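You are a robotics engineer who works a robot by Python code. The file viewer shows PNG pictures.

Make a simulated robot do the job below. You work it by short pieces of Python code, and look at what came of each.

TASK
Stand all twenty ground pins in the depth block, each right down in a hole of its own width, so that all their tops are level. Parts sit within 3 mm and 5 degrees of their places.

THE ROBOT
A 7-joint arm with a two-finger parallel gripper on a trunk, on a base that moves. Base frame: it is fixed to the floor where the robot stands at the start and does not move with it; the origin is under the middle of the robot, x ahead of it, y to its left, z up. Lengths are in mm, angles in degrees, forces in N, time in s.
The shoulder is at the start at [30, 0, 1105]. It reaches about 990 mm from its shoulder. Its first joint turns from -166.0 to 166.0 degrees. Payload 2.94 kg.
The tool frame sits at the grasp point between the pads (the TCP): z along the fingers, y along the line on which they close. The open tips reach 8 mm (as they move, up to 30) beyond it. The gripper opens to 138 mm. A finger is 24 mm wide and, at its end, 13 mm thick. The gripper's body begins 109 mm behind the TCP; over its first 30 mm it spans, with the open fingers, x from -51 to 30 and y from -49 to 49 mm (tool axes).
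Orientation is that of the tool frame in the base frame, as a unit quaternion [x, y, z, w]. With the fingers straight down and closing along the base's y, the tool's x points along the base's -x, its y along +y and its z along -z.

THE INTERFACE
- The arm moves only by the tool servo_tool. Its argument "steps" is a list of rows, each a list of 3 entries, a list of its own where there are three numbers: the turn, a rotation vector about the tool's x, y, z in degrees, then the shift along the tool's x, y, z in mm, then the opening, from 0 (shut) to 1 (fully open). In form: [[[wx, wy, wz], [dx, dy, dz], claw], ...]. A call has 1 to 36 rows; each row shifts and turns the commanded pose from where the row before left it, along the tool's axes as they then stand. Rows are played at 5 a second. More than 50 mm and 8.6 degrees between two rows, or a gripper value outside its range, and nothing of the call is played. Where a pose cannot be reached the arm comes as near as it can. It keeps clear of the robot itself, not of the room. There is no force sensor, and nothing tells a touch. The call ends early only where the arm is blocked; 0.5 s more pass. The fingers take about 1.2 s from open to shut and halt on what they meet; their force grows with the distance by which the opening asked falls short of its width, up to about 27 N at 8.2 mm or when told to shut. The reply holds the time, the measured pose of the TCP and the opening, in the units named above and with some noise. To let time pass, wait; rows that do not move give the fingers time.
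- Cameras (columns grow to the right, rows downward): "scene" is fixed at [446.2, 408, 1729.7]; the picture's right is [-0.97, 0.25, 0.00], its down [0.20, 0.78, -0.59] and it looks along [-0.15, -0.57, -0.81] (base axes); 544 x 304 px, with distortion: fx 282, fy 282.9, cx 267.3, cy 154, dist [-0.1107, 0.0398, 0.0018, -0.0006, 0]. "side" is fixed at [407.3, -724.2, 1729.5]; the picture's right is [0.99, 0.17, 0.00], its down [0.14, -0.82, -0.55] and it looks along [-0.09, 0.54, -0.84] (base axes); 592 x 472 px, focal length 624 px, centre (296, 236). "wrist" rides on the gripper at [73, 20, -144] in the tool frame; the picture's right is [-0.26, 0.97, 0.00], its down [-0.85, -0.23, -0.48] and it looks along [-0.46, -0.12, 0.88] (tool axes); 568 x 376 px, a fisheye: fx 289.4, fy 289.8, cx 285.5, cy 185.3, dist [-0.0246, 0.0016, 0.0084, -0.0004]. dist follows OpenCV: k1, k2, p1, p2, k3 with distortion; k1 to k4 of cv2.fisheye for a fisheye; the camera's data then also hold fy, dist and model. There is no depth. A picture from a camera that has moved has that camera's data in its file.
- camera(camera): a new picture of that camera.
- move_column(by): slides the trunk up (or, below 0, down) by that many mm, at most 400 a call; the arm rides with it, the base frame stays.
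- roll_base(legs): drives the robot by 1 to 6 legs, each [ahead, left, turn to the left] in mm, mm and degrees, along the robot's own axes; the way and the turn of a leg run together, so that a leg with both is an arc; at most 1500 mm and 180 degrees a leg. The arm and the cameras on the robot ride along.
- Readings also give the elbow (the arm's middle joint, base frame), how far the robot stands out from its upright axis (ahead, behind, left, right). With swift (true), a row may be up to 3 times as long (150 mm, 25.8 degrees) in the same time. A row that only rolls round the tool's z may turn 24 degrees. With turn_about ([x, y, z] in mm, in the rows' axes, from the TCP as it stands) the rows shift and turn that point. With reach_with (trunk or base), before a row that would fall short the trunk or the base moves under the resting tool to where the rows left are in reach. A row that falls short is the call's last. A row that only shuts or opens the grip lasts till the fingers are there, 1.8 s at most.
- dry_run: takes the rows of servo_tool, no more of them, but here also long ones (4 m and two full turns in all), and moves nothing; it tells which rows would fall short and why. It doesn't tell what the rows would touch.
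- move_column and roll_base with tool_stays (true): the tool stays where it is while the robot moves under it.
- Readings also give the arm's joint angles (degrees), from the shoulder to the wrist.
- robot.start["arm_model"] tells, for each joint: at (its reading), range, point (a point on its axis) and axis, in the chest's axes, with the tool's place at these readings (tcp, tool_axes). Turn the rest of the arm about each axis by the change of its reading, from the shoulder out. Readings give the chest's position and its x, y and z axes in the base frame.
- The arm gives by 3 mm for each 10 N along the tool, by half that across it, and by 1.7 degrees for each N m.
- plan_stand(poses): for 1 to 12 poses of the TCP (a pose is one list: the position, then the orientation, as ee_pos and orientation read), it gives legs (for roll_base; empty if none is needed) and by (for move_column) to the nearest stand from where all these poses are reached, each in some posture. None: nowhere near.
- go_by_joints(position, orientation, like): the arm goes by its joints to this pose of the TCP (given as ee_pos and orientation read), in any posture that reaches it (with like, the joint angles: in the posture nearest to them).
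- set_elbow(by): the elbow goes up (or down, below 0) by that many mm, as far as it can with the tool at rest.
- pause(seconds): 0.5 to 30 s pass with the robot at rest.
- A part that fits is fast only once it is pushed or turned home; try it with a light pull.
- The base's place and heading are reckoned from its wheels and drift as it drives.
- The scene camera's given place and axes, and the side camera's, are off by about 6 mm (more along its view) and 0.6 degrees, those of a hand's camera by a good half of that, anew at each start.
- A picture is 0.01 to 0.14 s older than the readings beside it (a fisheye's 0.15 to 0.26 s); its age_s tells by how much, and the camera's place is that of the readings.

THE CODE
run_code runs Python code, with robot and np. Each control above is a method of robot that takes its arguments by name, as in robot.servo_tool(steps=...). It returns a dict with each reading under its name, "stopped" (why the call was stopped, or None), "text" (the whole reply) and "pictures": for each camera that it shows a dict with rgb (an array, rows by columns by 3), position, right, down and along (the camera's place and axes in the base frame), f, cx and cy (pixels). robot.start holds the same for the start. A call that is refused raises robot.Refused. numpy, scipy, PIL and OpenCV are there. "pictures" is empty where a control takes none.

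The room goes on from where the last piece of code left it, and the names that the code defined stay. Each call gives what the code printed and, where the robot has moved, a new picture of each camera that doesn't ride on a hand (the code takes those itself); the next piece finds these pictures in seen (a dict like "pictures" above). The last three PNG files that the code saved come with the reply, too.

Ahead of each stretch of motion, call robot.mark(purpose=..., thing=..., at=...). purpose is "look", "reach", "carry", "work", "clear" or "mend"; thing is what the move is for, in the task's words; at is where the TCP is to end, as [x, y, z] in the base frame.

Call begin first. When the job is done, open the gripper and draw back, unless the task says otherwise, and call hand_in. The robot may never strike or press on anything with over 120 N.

Request:
begin()

```text
The code runs in /workdir/runs/start0.
time: 0.0
ee_pos: [220.5, -276.9, 1140.7]
orientation: [0.0, 1.0, 0.0, 0.001]
opening: 138.0
joint angles: [-22.6, -20.8, -62.2, 111.8, -18.7, 78.9, -34.2]
elbow: [-61.3, -70.2, 1446.4]
trunk travel left (down, up): [-325.0, 129.0]
robot x, y, heading: [0.7, 3.0, -0.0]
stands out: [283.0, 283.0, 283.0, 370.0]
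chest position: [0.6, -0.7, 1103.7]
chest axes: [[1.0, 0.0, 0.0], [0.0, 1.0, 0.0], [0.0, 0.0, 1.0]]
at 0 s; pictures: scene, side
```

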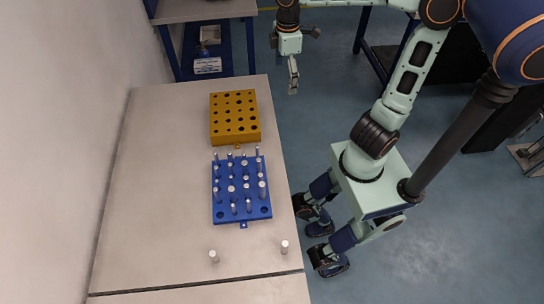

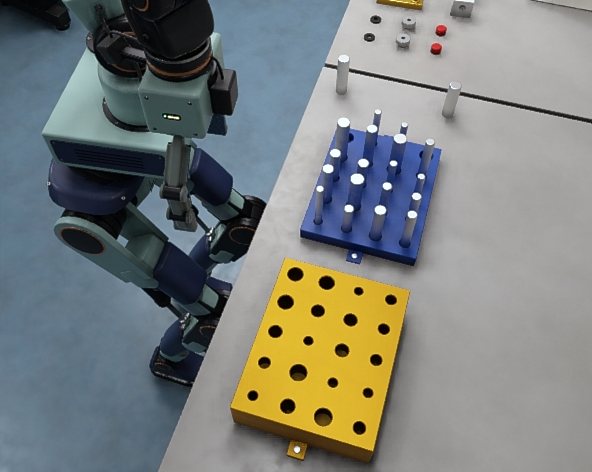

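```python
import numpy as np, cv2, os
from PIL import Image
print(robot.start.keys())
for k,v in robot.start.items():
    if k not in('pictures',): print(k, v)
for k,v in robot.start['pictures'].items():
    print(k,{a:(b if a!='rgb' else b.shape) for a,b in v.items()})
print(os.getcwd(), os.listdir('.'))
def save(im,name,s=1,box=None):
    if box is not None:
        im=im[box[1]:box[3],box[0]:box[2]]
    if s!=1: im=cv2.resize(im,None,fx=s,fy=s,interpolation=cv2.INTER_CUBIC)
    Image.fromarray(im).save(name)
P=robot.start['pictures']
save(P['side']['rgb'],'a.png',4,(220,30,480,290))
save(P['scene']['rgb'],'b.png',5,(170,70,320,290))
w=robot.camera(camera='wrist')
print(w['text'])
W=w['pictures']['wrist']
print({a:(b if a!='rgb' else b.shape) for a,b in W.items()})
save(W['rgb'],'c.png',2)
```

```text
dict_keys(['stopped', 'text', 'time', 'ee_pos', 'orientation', 'opening', 'joint angles', 'elbow', 'trunk travel left (down, up)', 'robot x, y, heading', 'stands out', 'chest position', 'chest axes', 'pictures', 'arm_model'])
stopped None
text time: 0.0
ee_pos: [220.5, -276.9, 1140.7]
orientation: [0.0, 1.0, 0.0, 0.001]
opening: 138.0
joint angles: [-22.6, -20.8, -62.2, 111.8, -18.7, 78.9, -34.2]
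elbow: [-61.3, -70.2, 1446.4]
trunk travel left (down, up): [-325.0, 129.0]
robot x, y, heading: [0.7, 3.0, -0.0]
stands out: [283.0, 283.0, 283.0, 370.0]
chest position: [0.6, -0.7, 1103.7]
chest axes: [[1.0, 0.0, 0.0], [0.0, 1.0, 0.0], [0.0, 0.0, 1.0]]
time 0.0
ee_pos [220.5, -276.9, 1140.7]
orientation [0.0, 1.0, 0.0, 0.001]
opening 138.0
joint angles [-22.6, -20.8, -62.2, 111.8, -18.7, 78.9, -34.2]
elbow [-61.3, -70.2, 1446.4]
trunk travel left (down, up) [-325.0, 129.0]
robot x, y, heading [0.7, 3.0, -0.0]
stands out [283.0, 283.0, 283.0, 370.0]
chest position [0.6, -0.7, 1103.7]
chest axes [[1.0, 0.0, 0.0], [0.0, 1.0, 0.0], [0.0, 0.0, 1.0]]
arm_model {'at': [-22.59, -20.82, -62.18, 111.78, -18.68, 78.88, -34.24], 'range': [[-164.0, 164.0], [-84.0, 118.0], [-147.0, 147.0], [2.0, 147.0], [-164.0, 164.0], [-115.0, 115.0], [-172.0, 172.0]], 'point': [[30.0, 0.0, -140.0], [30.0, 0.0, 0.0], [-5.4, -14.8, 100.9], [-62.7, -71.4, 342.2], [27.1, -145.8, 352.4], [220.2, -277.1, 306.5], [220.2, -277.1, 236.5]], 'axis': [[0.0, 0.0, -1.0], [-0.3841, 0.9233, 0.0], [-0.3282, -0.1365, 0.9347], [0.584, 0.7484, 0.3144], [0.8112, -0.552, -0.1928], [0.5626, 0.8267, 0.0001], [0.0001, 0.0001, -1.0]], 'slides': [False, False, False, False, False, False, False], 'tcp': [220.2, -277.1, 34.5], 'tool_axes': [[-1.0, -0.0001, -0.0001], [-0.0001, 1.0, 0.0001], [0.0001, 0.0001, -1.0]]}
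scene {'position': array([ 446.2,  408. , 1729.7]), 'right': array([-0.9684,  0.2493,  0.    ]), 'down': array([ 0.2019,  0.7844, -0.5865]), 'along': array([-0.1462, -0.568 , -0.8099]), 'f': 282.0, 'cx': 267.3, 'cy': 154.0, 'fy': 282.9, 'dist': array([-0.1107,  0.0398,  0.0018, -0.0006,  0.    ]), 'model': 'radial', 'age_s': 0.119, 'rgb': (304, 544, 3)}
wrist {'position': array([ 148.1, -257. , 1283.7]), 'right': array([2.624e-01, 9.650e-01, 5.000e-04]), 'down': array([ 0.8483, -0.231 ,  0.4763]), 'along': array([ 0.4598, -0.1246, -0.8793]), 'f': 289.4, 'cx': 285.5, 'cy': 185.3, 'fy': 289.8, 'dist': array([-0.0246,  0.0016,  0.0084, -0.0004]), 'model': 'fisheye', 'age_s': 0.235, 'rgb': (376, 568, 3)}
side {'position': array([ 407.3, -724.2, 1729.5]), 'right': array([0.9854, 0.1705, 0.    ]), 'down': array([ 0.1427, -0.8246, -0.5474]), 'along': array([-0.0933,  0.5394, -0.8369]), 'f': 624.0, 'cx': 296.0, 'cy': 236.0, 'age_s': 0.096, 'rgb': (472, 592, 3)}
/workdir/runs/start0 ['now.json', '.link', '.new', '.mark', '.shown', 'printed.txt', 'pics']
taken
{'position': array([ 148.1, -257. , 1283.7]), 'right': array([2.624e-01, 9.650e-01, 5.000e-04]), 'down': array([ 0.8483, -0.231 ,  0.4763]), 'along': array([ 0.4598, -0.1246, -0.8793]), 'f': 289.4, 'cx': 285.5, 'cy': 185.3, 'fy': 289.8, 'dist': array([-0.0246,  0.0016,  0.0084, -0.0004]), 'model': 'fisheye', 'age_s': 0.235, 'rgb': (376, 568, 3)}
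at 0 s; pictures: a.png, b.png, c.png
```

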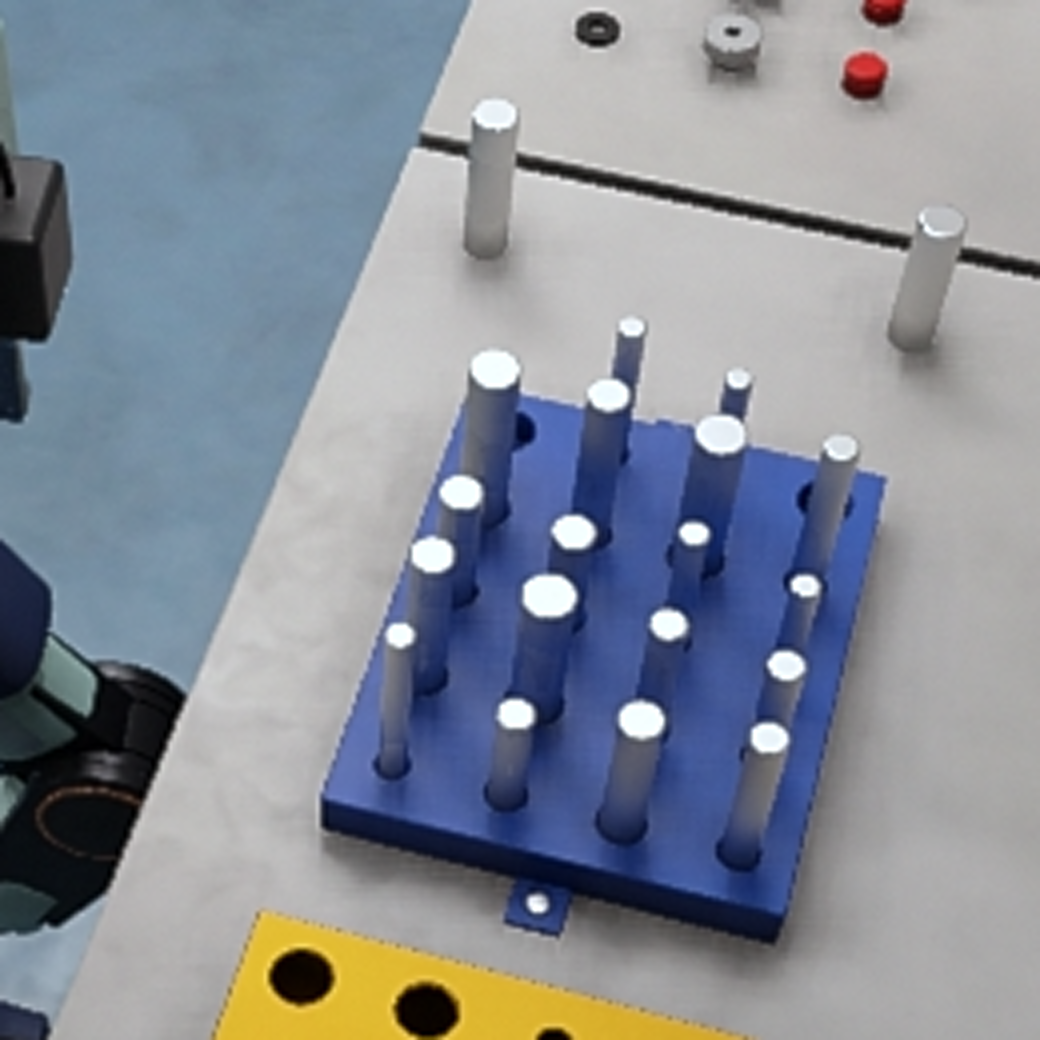

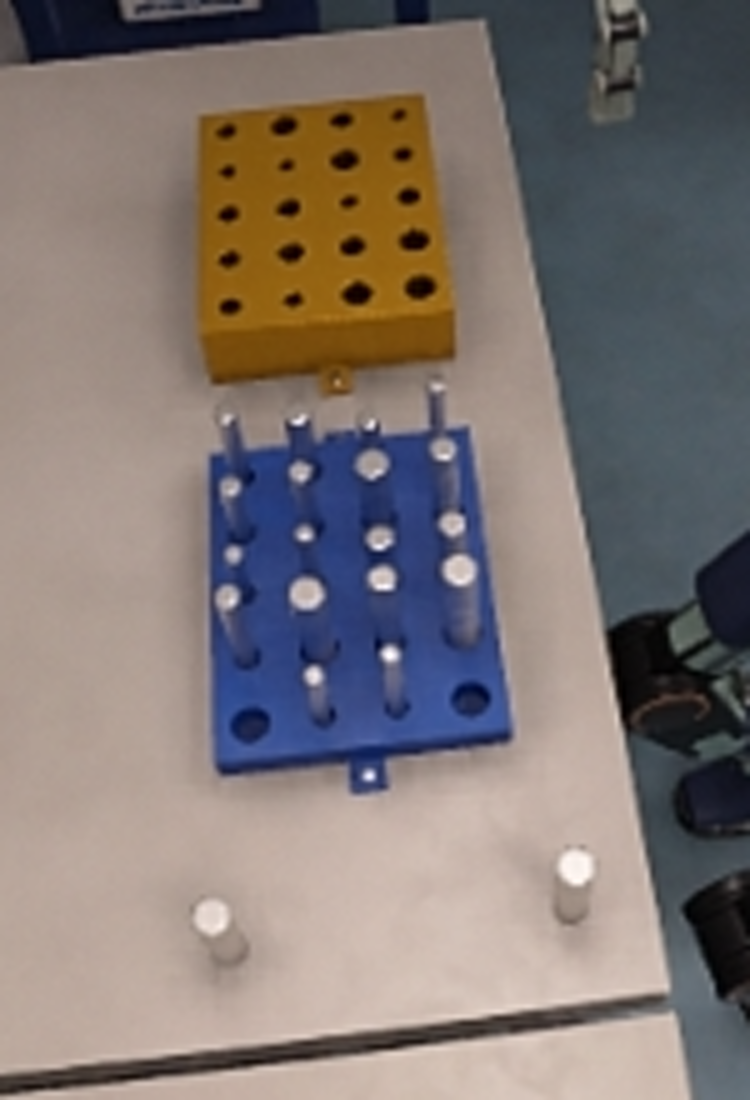

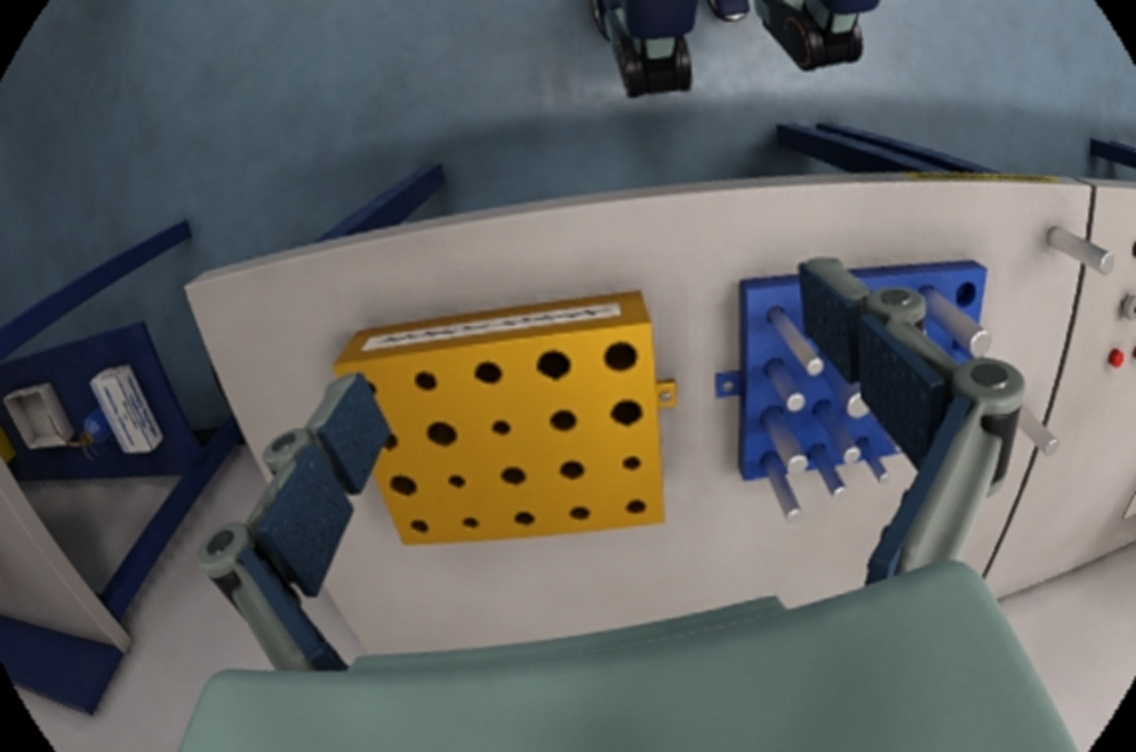

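```python
def grab(cam,n=8):
    ims=[];ps=[]
    for i in range(n):
        r=robot.camera(camera=cam); p=r['pictures'][cam]; ims.append(p['rgb'].astype(np.float32)); ps.append(p)
    q=dict(ps[-1]); q['avg']=np.mean(ims,0); q['rgb']=np.clip(q['avg']+.5,0,255).astype(np.uint8)
    for k in('position','right','down','along'): q[k]=np.mean([p[k] for p in ps],0)
    q['std']=np.std(ims,0).mean()
    q['poss']=np.array([p['position'] for p in ps])
    return q
S0=grab('side',16); C0=grab('scene',16); W0=grab('wrist',16)
print(S0['std'],C0['std'],W0['std'],W0['poss'].std(0))
print(robot.camera(camera='side').keys())
def gam(im,g=0.5): return (255*(np.clip(im,0,255)/255.)**g).astype(np.uint8)
save(gam(S0['avg']),'a.png',5,(220,245,420,470))
save(gam(W0['avg']),'b.png',6,(160,130,350,285))
save(gam(C0['avg']),'c.png',10,(200,80,275,155))
```

```text
0.73089135 0.7287005 4.0267143 [2.84217094e-14 0.00000000e+00 2.27373675e-13]
dict_keys(['stopped', 'text', 'taken', 'pictures'])
at 0 s; pictures: a.png, b.png, c.png
```

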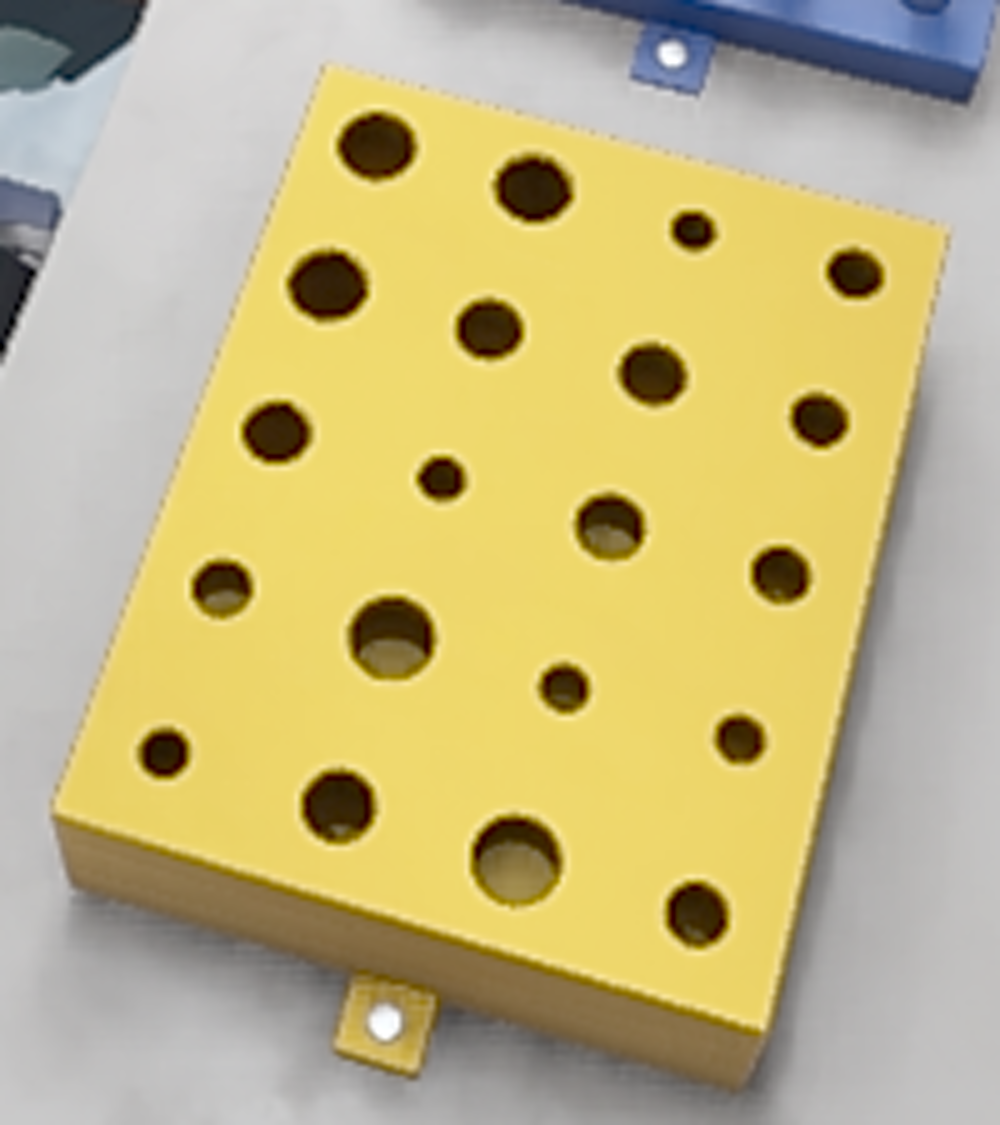

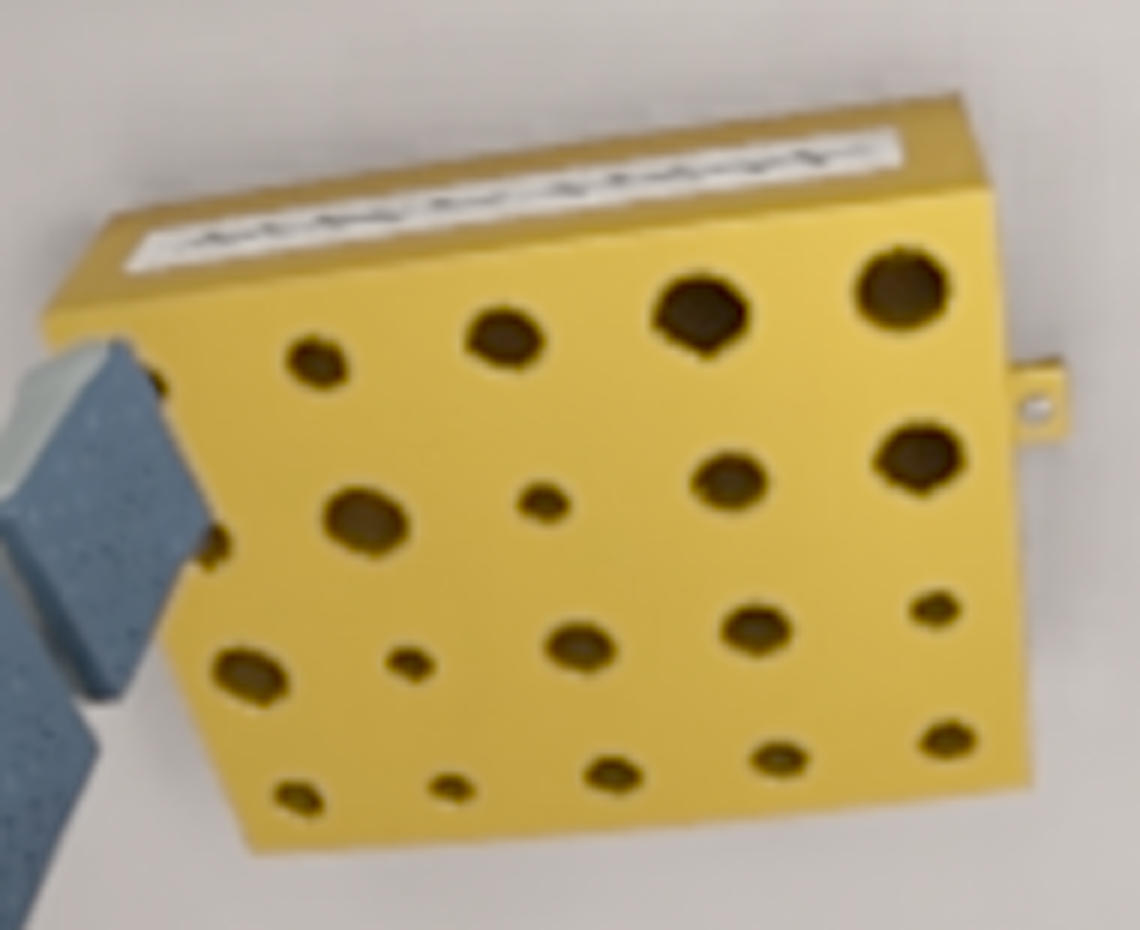

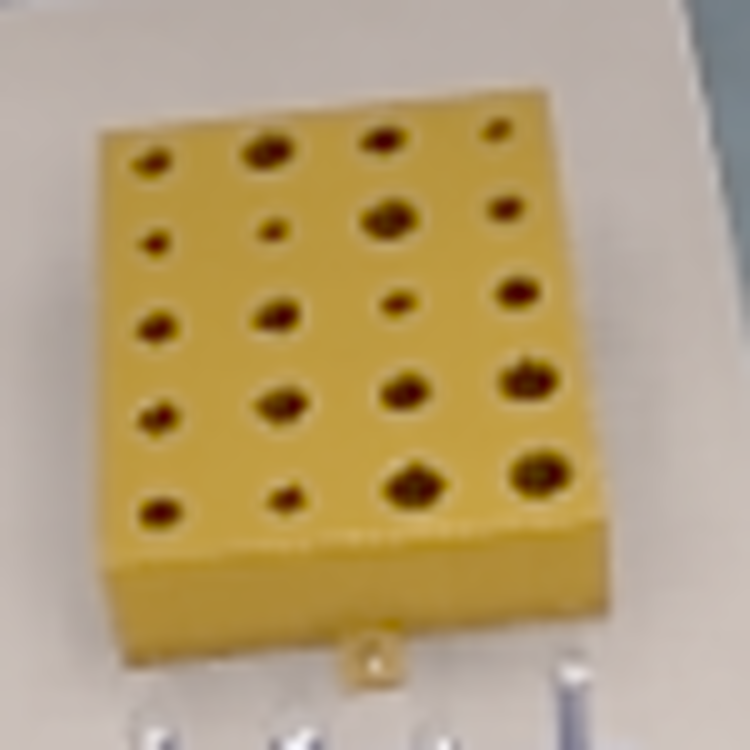

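```python
from scipy.spatial.transform import Rotation as Rot
from scipy.optimize import least_squares
from scipy import ndimage as ndi
def camR(c):
    R=np.array([c['right'],c['down'],c['along']],float).T
    u,s,vt=np.linalg.svd(R); return u@vt
def proj_c(c,X):
    X=np.atleast_2d(X); x=X[:,0]/X[:,2]; y=X[:,1]/X[:,2]
    fy=c.get('fy',c['f']); m=c.get('model')
    if m=='fisheye':
        r=np.hypot(X[:,0],X[:,1]); th=np.arctan2(r,X[:,2]); k=c['dist']
        td=th*(1+k[0]*th**2+k[1]*th**4+k[2]*th**6+k[3]*th**8)
        r=np.maximum(r,1e-9); x=X[:,0]/r*td; y=X[:,1]/r*td
    elif m=='radial':
        k1,k2,p1,p2,k3=c['dist']; r2=x*x+y*y; s=1+k1*r2+k2*r2**2+k3*r2**3
        x,y=x*s+2*p1*x*y+p2*(r2+2*x*x), y*s+p1*(r2+2*y*y)+2*p2*x*y
    return np.c_[c['f']*x+c['cx'],fy*y+c['cy']]
def proj(c,X):
    return proj_c(c,(np.atleast_2d(X)-c['position'])@camR(c))
def ray_c(c,uv):
    uv=np.atleast_2d(np.array(uv,float)); fy=c.get('fy',c['f']); m=c.get('model')
    x=(uv[:,0]-c['cx'])/c['f']; y=(uv[:,1]-c['cy'])/fy
    if m=='fisheye':
        td=np.maximum(np.hypot(x,y),1e-9); th=td.copy(); k=c['dist']
        for i in range(15): th=td/(1+k[0]*th**2+k[1]*th**4+k[2]*th**6+k[3]*th**8)
        d=np.c_[x/td*np.sin(th),y/td*np.sin(th),np.cos(th)]
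    else:
        if m=='radial':
            k1,k2,p1,p2,k3=c['dist']; x0,y0=x.copy(),y.copy()
            for i in range(30):
                r2=x*x+y*y; s=1+k1*r2+k2*r2**2+k3*r2**3
                x,y=(x0-(2*p1*x*y+p2*(r2+2*x*x)))/s,(y0-(p1*(r2+2*y*y)+2*p2*x*y))/s
        d=np.c_[x,y,np.ones_like(x)]
    return d/np.linalg.norm(d,axis=1)[:,None]
def ray(c,uv): return ray_c(c,uv)@camR(c).T
def onz(c,uv,z):
    d=ray(c,uv); t=(z-c['position'][2])/d[:,2]; return c['position']+d*t[:,None]
def tri(obs):
    A=np.zeros((3,3));b=np.zeros(3)
    for c,uv in obs:
        d=ray(c,uv)[0]; M=np.eye(3)-np.outer(d,d); A+=M;b+=M@c['position']
    X=np.linalg.solve(A,b); return X,[np.round(proj(c,X)[0]-uv,1) for c,uv in obs]
def unz(p,s,x0,y0): return (np.array(p,float)+.5)/s-.5+[x0,y0]
# holes index (i: x from near(0) to far(3), j: y from -y(0) to +y(4))
hs={(0,4):(377,146),(1,4):(533,188),(2,4):(693,230),(3,4):(855,273),(0,3):(328,286),(1,3):(490,328),(2,3):(653,374),(3,3):(819,420),(0,2):(277,432),(1,2):(442,478),(2,2):(610,526),(3,2):(781,575),(0,1):(222,588),(1,1):(392,638),(2,1):(564,688),(3,1):(740,739),(0,0):(164,753),(1,0):(339,806),(2,0):(517,860),(3,0):(697,914)}
hc={(3,0):(152,162),(2,0):(268,151),(1,0):(382,140),(0,0):(497,130),(3,1):(154,243),(2,1):(272,231),(1,1):(389,219),(0,1):(505,209),(3,2):(157,328),(2,2):(277,316),(1,2):(397,303),(0,2):(517,292),(3,3):(158,418),(2,3):(281,405),(1,3):(405,392),(0,3):(528,381),(3,4):(160,512),(2,4):(286,499),(1,4):(414,487),(0,4):(540,474)}
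hw={(0,1):(317,363),(0,2):(505,338),(0,3):(702,313),(0,4):(902,289),(1,1):(366,521),(1,2):(543,502),(1,3):(730,481),(1,4):(919,457),(2,0):(250,676),(2,1):(410,663),(2,2):(580,647),(2,3):(757,629),(2,4):(935,609),(3,0):(299,798),(3,1):(451,787),(3,2):(613,775),(3,3):(779,759),(3,4):(947,740)}
hs={k:unz(v,5,220,245) for k,v in hs.items()}; hc={k:unz(v,10,200,80) for k,v in hc.items()}; hw={k:unz(v,6,160,130) for k,v in hw.items()}
np.set_printoptions(precision=2,suppress=True,linewidth=160)
for k in sorted(hs):
    o=[(S0,hs[k]),(C0,hc[k])]+([(W0,hw[k])] if k in hw else [])
    print(k,*tri(o))
save(S0['rgb'],'a.png',6,(290,45,470,275))
save(C0['rgb'],'b.png',8,(195,135,300,275))
save(W0['rgb'],'c.png',5,(350,100,568,280))
```

```text
(0, 0) [ 301.71 -467.37  939.57] [array([-2.9, -0.7]), array([-0.9,  0.2])]
(0, 1) [ 308.86 -415.41  937.54] [array([-1. , -3.5]), array([-0.7,  1.5]), array([-5.4,  0.9])]
(0, 2) [ 314.27 -368.57  938.34] [array([-1.5, -3.5]), array([-0.7,  1.3]), array([-5.,  1.])]
(0, 3) [ 319.97 -322.16  938.46] [array([-1.5, -3.2]), array([-0.7,  1.1]), array([-4.4,  0.9])]
(0, 4) [ 325.7  -275.86  939.08] [array([-1.7, -2.6]), array([-0.7,  0.9]), array([-3.4,  0.7])]
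(1, 0) [ 348.94 -473.5   939.8 ] [array([-2.9, -0.7]), array([-0.9,  0.2])]
(1, 1) [ 355.29 -421.46  936.98] [array([-1.7, -3.5]), array([-0.7,  1.6]), array([-5.1,  1.5])]
(1, 2) [ 360.74 -374.73  937.85] [array([-2. , -3.1]), array([-0.7,  1.4]), array([-4.4,  1.5])]
(1, 3) [ 366.49 -328.11  938.28] [array([-2.2, -2.8]), array([-0.7,  1.2]), array([-3.8,  1.5])]
(1, 4) [ 371.99 -281.91  937.87] [array([-2.2, -2.3]), array([-0.6,  1. ]), array([-3. ,  1.3])]
(2, 0) [ 396.43 -474.48  935.61] [array([-2.2, -3.5]), array([-0.8,  1.7]), array([-4.9,  1.6])]
(2, 1) [ 401.88 -427.59  936.25] [array([-2.2, -3.2]), array([-0.7,  1.6]), array([-4.6,  1.7])]
(2, 2) [ 407.44 -380.72  936.64] [array([-2.5, -2.9]), array([-0.7,  1.4]), array([-4.1,  1.8])]
(2, 3) [ 413.24 -334.18  937.04] [array([-2.5, -2.6]), array([-0.6,  1.3]), array([-3.6,  1.9])]
(2, 4) [ 418.9  -287.92  937.43] [array([-2.5, -2.1]), array([-0.6,  1.1]), array([-2.8,  1.8])]
(3, 0) [ 443.31 -480.61  935.11] [array([-2.4, -3.2]), array([-0.7,  1.8]), array([-4.5,  2. ])]
(3, 1) [ 448.67 -433.77  935.34] [array([-2.7, -2.9]), array([-0.6,  1.6]), array([-4. ,  2.1])]
(3, 2) [ 454.15 -386.92  935.84] [array([-3. , -2.8]), array([-0.7,  1.5]), array([-3.7,  2. ])]
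(3, 3) [ 459.87 -340.36  936.04] [array([-2.9, -2.3]), array([-0.6,  1.3]), array([-3.2,  2. ])]
(3, 4) [ 465.42 -293.95  936.51] [array([-3.1, -1.8]), array([-0.6,  1.2]), array([-2.5,  2.1])]
at 0 s; pictures: a.png, b.png, c.png
```

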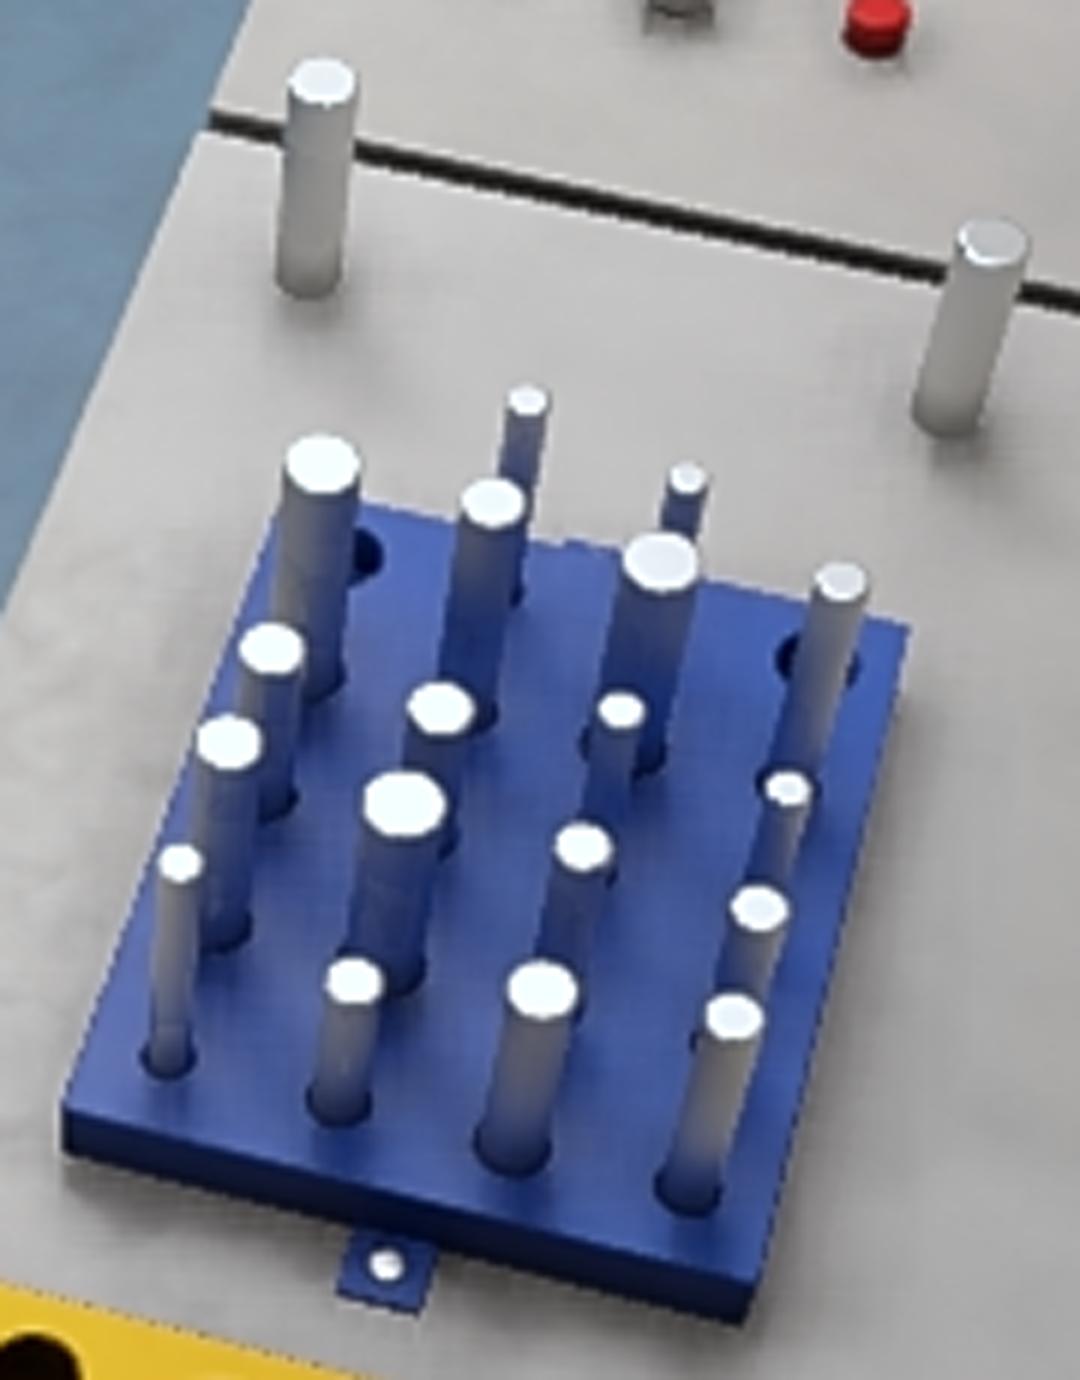

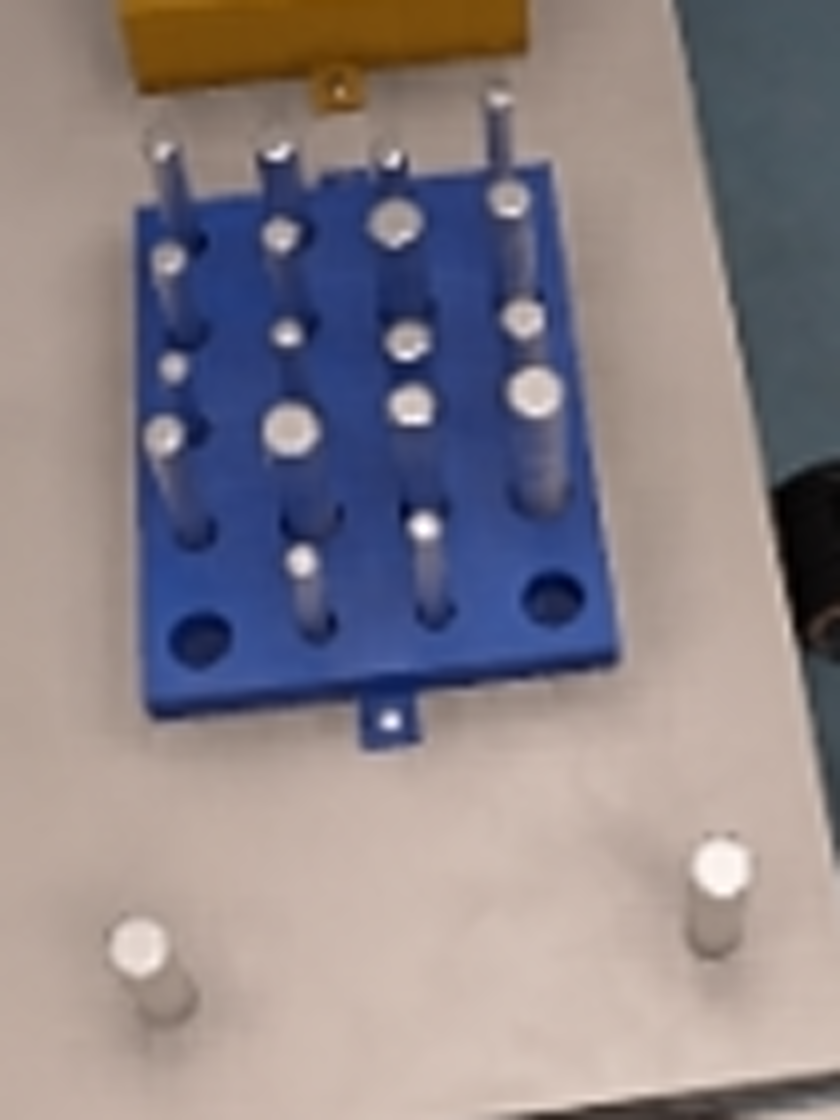

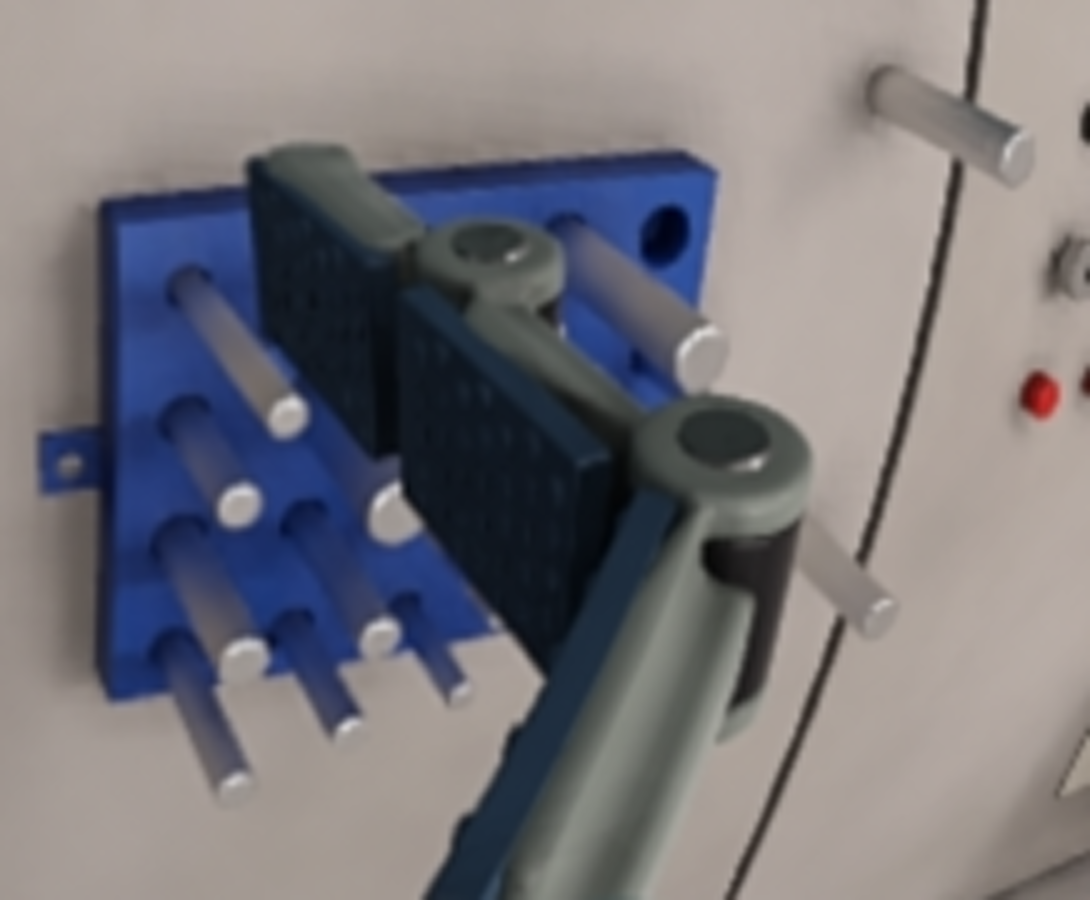

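```python
ps={(0,0):(180,863),(1,0):(353,981),(2,0):(542,990),(3,0):(733,1017),(0,1):(228,742),(1,1):(404,803),(2,1):(582,847),(3,1):(759,908),(0,2):(271,648),(1,2):(440,708),(2,2):(620,710),(3,2):(787,788),(0,3):(322,463),(1,3):(492,502),(2,3):(659,561),(3,3):(840,581),(1,4):(527,400),(2,4):(686,478),(0,4):(322,82),(3,4):(991,242)}
pc={(0,0):(498,96),(1,0):(392,156),(2,0):(277,147),(3,0):(163,148),(0,1):(509,199),(1,1):(396,222),(2,1):(281,234),(3,1):(168,258),(0,2):(523,318),(1,2):(407,341),(2,2):(287,333),(3,2):(173,367),(0,3):(535,391),(1,3):(411,405),(2,3):(290,430),(3,3):(163,435),(1,4):(424,525),(2,4):(301,560),(0,4):(720,866),(3,4):(139,945)}
pw={(0,0):(288,415),(1,0):(239,506),(2,0):(244,659),(3,0):(234,786),(2,1):(379,637),(3,1):(346,729),(3,2):(458,693),(0,3):(702,358),(0,4):(1016,160),(3,4):(878,618)}
ps={k:unz(v,6,290,45) for k,v in ps.items()}; pc={k:unz(v,8,195,135) for k,v in pc.items()}; pw={k:unz(v,5,350,100) for k,v in pw.items()}
def adj(c,p):
    q=dict(c); R=camR(c)@Rot.from_rotvec(np.radians(p[3:6])).as_matrix()
    q['position']=c['position']+p[:3]; q['right'],q['down'],q['along']=R.T; return q
def grid(g,i,j):
    a=np.radians(g[3]); ex=np.array([np.cos(a),np.sin(a),0]); ey=np.array([-np.sin(a),np.cos(a),0])
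    return g[:3]+ex*g[4]*(i-1.5)+ey*g[5]*(j-2)
keys=sorted(ps)
rk_s={(0,0):(168,1056),(1,0):(339,1100),(2,0):(512,1144),(3,0):(688,1189),(3,4):(817,663)}
rk_c={(0,4):(553,598),(3,4):(201,639)}
rk_w={(0,4):(665,235)}
rk_s={k:unz(v,6,290,45) for k,v in rk_s.items()}; rk_c={k:unz(v,8,195,135) for k,v in rk_c.items()}; rk_w={k:unz(v,5,350,100) for k,v in rk_w.items()}
def res(x):
    cs,cc,cw=adj(S0,x[0:6]),adj(C0,x[6:12]),adj(W0,x[12:18]); g=x[18:24]; gr=x[24:30]; T=x[30:].reshape(-1,3); r=[]
    for c,h,p,rk in((cs,hs,ps,rk_s),(cc,hc,pc,rk_c),(cw,hw,pw,rk_w)):
        r.append(((proj(c,np.array([grid(g,*k) for k in h]))-np.array(list(h.values())))/.2).ravel())
        r.append(((proj(c,np.array([T[keys.index(k)] for k in p]))-np.array(list(p.values())))/.25).ravel())
        r.append(((proj(c,np.array([grid(gr,*k) for k in rk]))-np.array(list(rk.values())))/.3).ravel())
    r+= [x[0:3]/4,x[3:6]/.4,x[6:9]/4,x[9:12]/.4,x[12:15]/2.5,x[15:18]/.3]
    return np.concatenate(r)
T0=np.array([tri([(S0,ps[k]),(C0,pc[k])])[0] for k in keys])
x0=np.r_[np.zeros(18),384,-378,937,-7,47,47,384,-70,900,-5,47,47,T0.ravel()]
sol=least_squares(res,x0,loss='soft_l1'); x=sol.x
print(np.sqrt(np.mean(sol.fun**2))); print(x[:18].reshape(3,6)); print(x[18:24],x[24:30])
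S1,C1,W1=adj(S0,x[0:6]),adj(C0,x[6:12]),adj(W0,x[12:18]); G=x[18:24]; GR=x[24:30]; T=x[30:].reshape(-1,3)
for k,t in zip(keys,T): print(k,t,(t-grid(GR,*k)))
```

```text
0.5684441929306184
[[  1.54   3.33 -10.26  -0.     0.29   0.04]
 [  6.49   2.03   0.36  -0.73  -0.26   0.16]
 [ -2.89  -2.34   1.54  -0.41   0.21  -0.05]]
[ 393.46 -376.97  924.97   -7.24   47.59   47.56] [433.27 -62.53 885.37  -7.23  47.66  47.44]
(0, 0) [ 350.6  -147.43  971.28] [ 0.19  0.23 85.9 ]
(0, 1) [ 356.58 -100.59  963.83] [ 0.2   0.   78.45]
(0, 2) [362.39 -53.38 948.08] [ 0.04  0.15 62.71]
(0, 3) [368.47  -6.09 971.74] [ 0.15  0.39 86.36]
(0, 4) [347.32 178.91 941.81] [-26.96 138.32  56.43]
(1, 0) [ 397.69 -153.6   940.13] [-0.    0.05 54.76]
(1, 1) [ 403.78 -106.52  955.97] [ 0.12  0.07 70.6 ]
(1, 2) [409.63 -59.53 939.9 ] [-0.    0.   54.53]
(1, 3) [415.58 -12.61 971.65] [-0.01 -0.14 86.28]
(1, 4) [421.29  34.2  964.13] [-0.28 -0.39 78.75]
(2, 0) [ 444.96 -158.74  954.46] [-0.01  0.91 69.08]
(2, 1) [ 450.64 -112.66  955.74] [-0.3  -0.08 70.36]
(2, 2) [456.47 -65.67 955.89] [-0.44 -0.15 70.52]
(2, 3) [462.22 -18.24 963.19] [-0.65  0.22 77.82]
(2, 4) [468.38  28.68 947.35] [-0.46  0.08 61.98]
(3, 0) [ 491.85 -165.03  962.3 ] [-0.41  0.61 76.93]
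(3, 1) [ 497.71 -118.55  946.6 ] [-0.51  0.03 61.22]
(3, 2) [503.54 -71.38 939.43] [-0.65  0.15 54.06]
(3, 3) [509.64 -24.02 970.63] [-0.52  0.44 85.26]
(3, 4) [552.   153.38 933.44] [ 35.88 130.78  48.06]
at 0 s; pictures: none, as the robot has not moved
```

```python
def sample(c,X,order=3):
    uv=proj(c,X.reshape(-1,3)); im=c['avg']
    out=np.stack([ndi.map_coordinates(im[...,k],[uv[:,1],uv[:,0]],order=order,mode='constant') for k in range(3)],-1)
    return out.reshape(X.shape[:-1]+(3,))
def patch(c,ctr,half=16,s=6,ang=0):
    # top view: picture right = +x, picture up = +y
    u=(np.arange(int(2*half*s))+.5)/s-half
    xx,yy=np.meshgrid(u,-u); a=np.radians(ang)
    X=np.stack([ctr[0]+xx*np.cos(a)-yy*np.sin(a),ctr[1]+xx*np.sin(a)+yy*np.cos(a),np.full_like(xx,ctr[2])],-1)
    return sample(c,X)
def mosaic(c,g,half=16,s=7):
    return np.vstack([np.hstack([patch(c,grid(g,i,j),half,s) for i in range(4)]) for j in range(4,-1,-1)])
m=mosaic(S1,G); save(gam(m*2.0,.6),'a.png')
def radial(c,ctr,rs,ch=0,angs=None):
    if angs is None: angs=np.radians(np.arange(0,360,10))
    X=np.stack([ctr[0]+np.outer(np.cos(angs),rs),ctr[1]+np.outer(np.sin(angs),rs),np.full((len(angs),len(rs)),ctr[2])],-1)
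    return sample(c,X)[...,ch]
rs=np.arange(0,18,.1)
for j in range(4,-1,-1):
    out=[]
    for i in range(4):
        p=radial(S1,grid(G,i,j),rs); bg=np.median(p[:,-10:]); 
        e=[rs[np.where(q<bg*.55)[0].max()] for q in p]; out.append(2*np.mean(e))
    print(j,np.array(out))
for k,t in zip(keys,T):
    p=radial(S1,t,rs,ch=0); e=[]
    for q in p:
        g_=np.gradient(q); e.append(rs[np.argmin(g_[:140])])
    print(k,round(2*np.median(e),1),round(t[2],1))
# table height: feet of the standing pins, corners
for nm,o in dict(blk=[(S1,unz((742,1092),5,220,245))],).items(): pass
cs={'00':(52,808),'30':(766,1031),'34':(950,229),'04':(328,66)}
for k,v in cs.items(): print(k,onz(S1,unz(v,5,220,245),G[2]))
for v,top in (((742,1092),(766,1031)),((73,884),(52,808))):
    t=onz(S1,unz(top,5,220,245),G[2])[0]; d=ray(S1,unz(v,5,220,245))[0]; s=((t-S1['position'])[:2]@d[:2])/(d[:2]@d[:2]); print(S1['position']+s*d)
```

```text
4 [22.95 22.67 13.06 16.08]
3 [22.79 19.06 19.1  16.13]
2 [18.92 13.32 19.16 16.24]
1 [16.29 23.21 13.29 13.2 ]
0 [13.45 19.34 23.19 16.36]
(0, 0) 10.9 971.3
(0, 1) 17.1 963.8
(0, 2) 17.2 948.1
(0, 3) 19.8 971.7
(0, 4) 19.9 941.8
(1, 0) 14.1 940.1
(1, 1) 21.1 956.0
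(1, 2) 17.4 939.9
(1, 3) 16.7 971.7
(1, 4) 10.2 964.1
(2, 0) 17.2 954.5
(2, 1) 14.4 955.7
(2, 2) 11.4 955.9
(2, 3) 20.2 963.2
(2, 4) 10.4 947.4
(3, 0) 13.8 962.3
(3, 1) 13.7 946.6
(3, 2) 11.2 939.4
(3, 3) 13.0 970.6
(3, 4) 19.9 933.4
00 [[ 285.04 -481.31  924.97]]
30 [[ 472.39 -506.28  924.97]]
34 [[ 501.96 -272.7   924.97]]
04 [[ 315.74 -249.09  924.97]]
[ 472.65 -506.36  863.11]
[ 285.24 -481.21  859.09]
at 0 s; pictures: a.png
```

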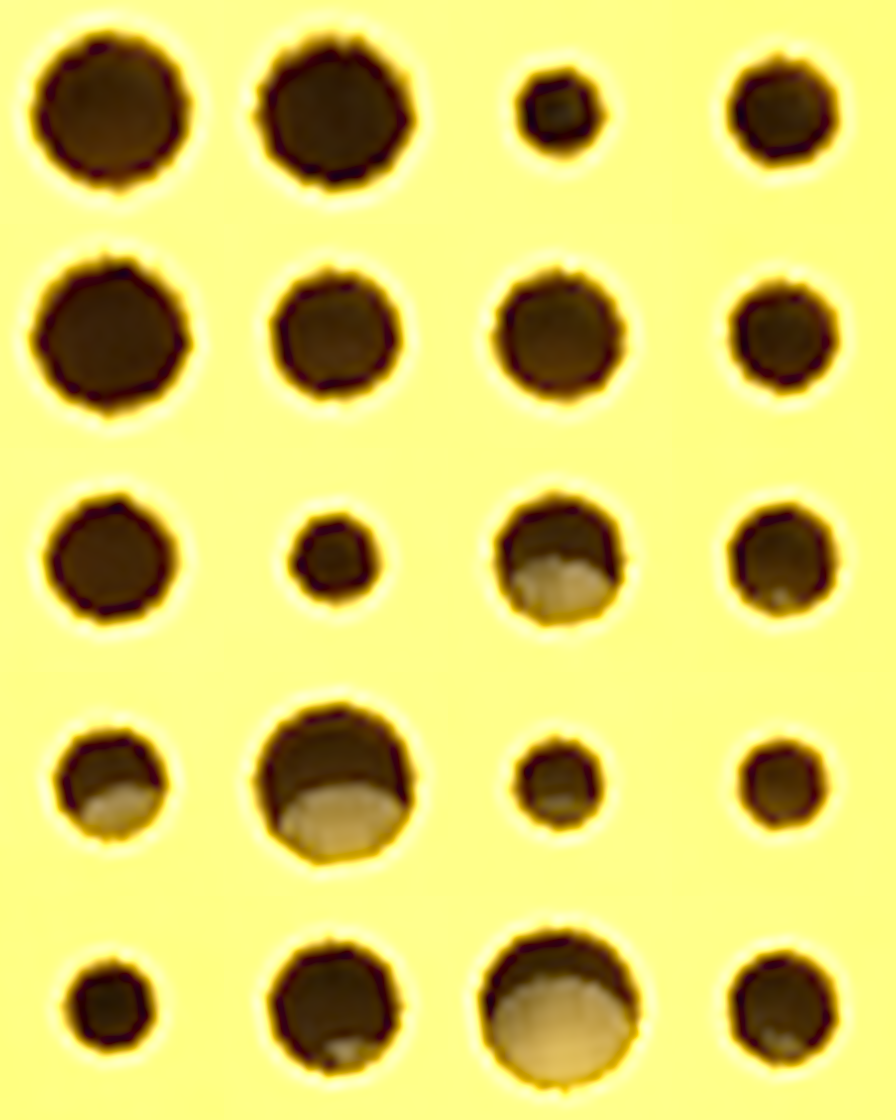

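```python
Wb=grab('wrist',48); W1b=adj(Wb,x[12:18])
A=np.array([285.04,-481.31,924.97]);B=np.array([315.74,-249.09,924.97])
s=5; u=np.arange(0,235*s)/s; v=np.arange(0,64*s)/s
e=(A-B)/np.linalg.norm(A-B)
X=B+u[None,:,None]*e-v[:,None,None]*np.array([0,0,1.])
lab=sample(W1b,X); save(np.clip(lab*1.3,0,255).astype(np.uint8),'a.png')
save(gam(S0['avg'],.6),'b.png',5,(110,40,250,250))
save(gam(Wb['avg'],.6),'c.png',2)
print(robot.dry_run(steps=[[[0,0,38],[-150,100,100],0.3]])['text'])
```

```text
every row is in reach
at 0 s; pictures: scene, side, a.png, b.png, c.png
```

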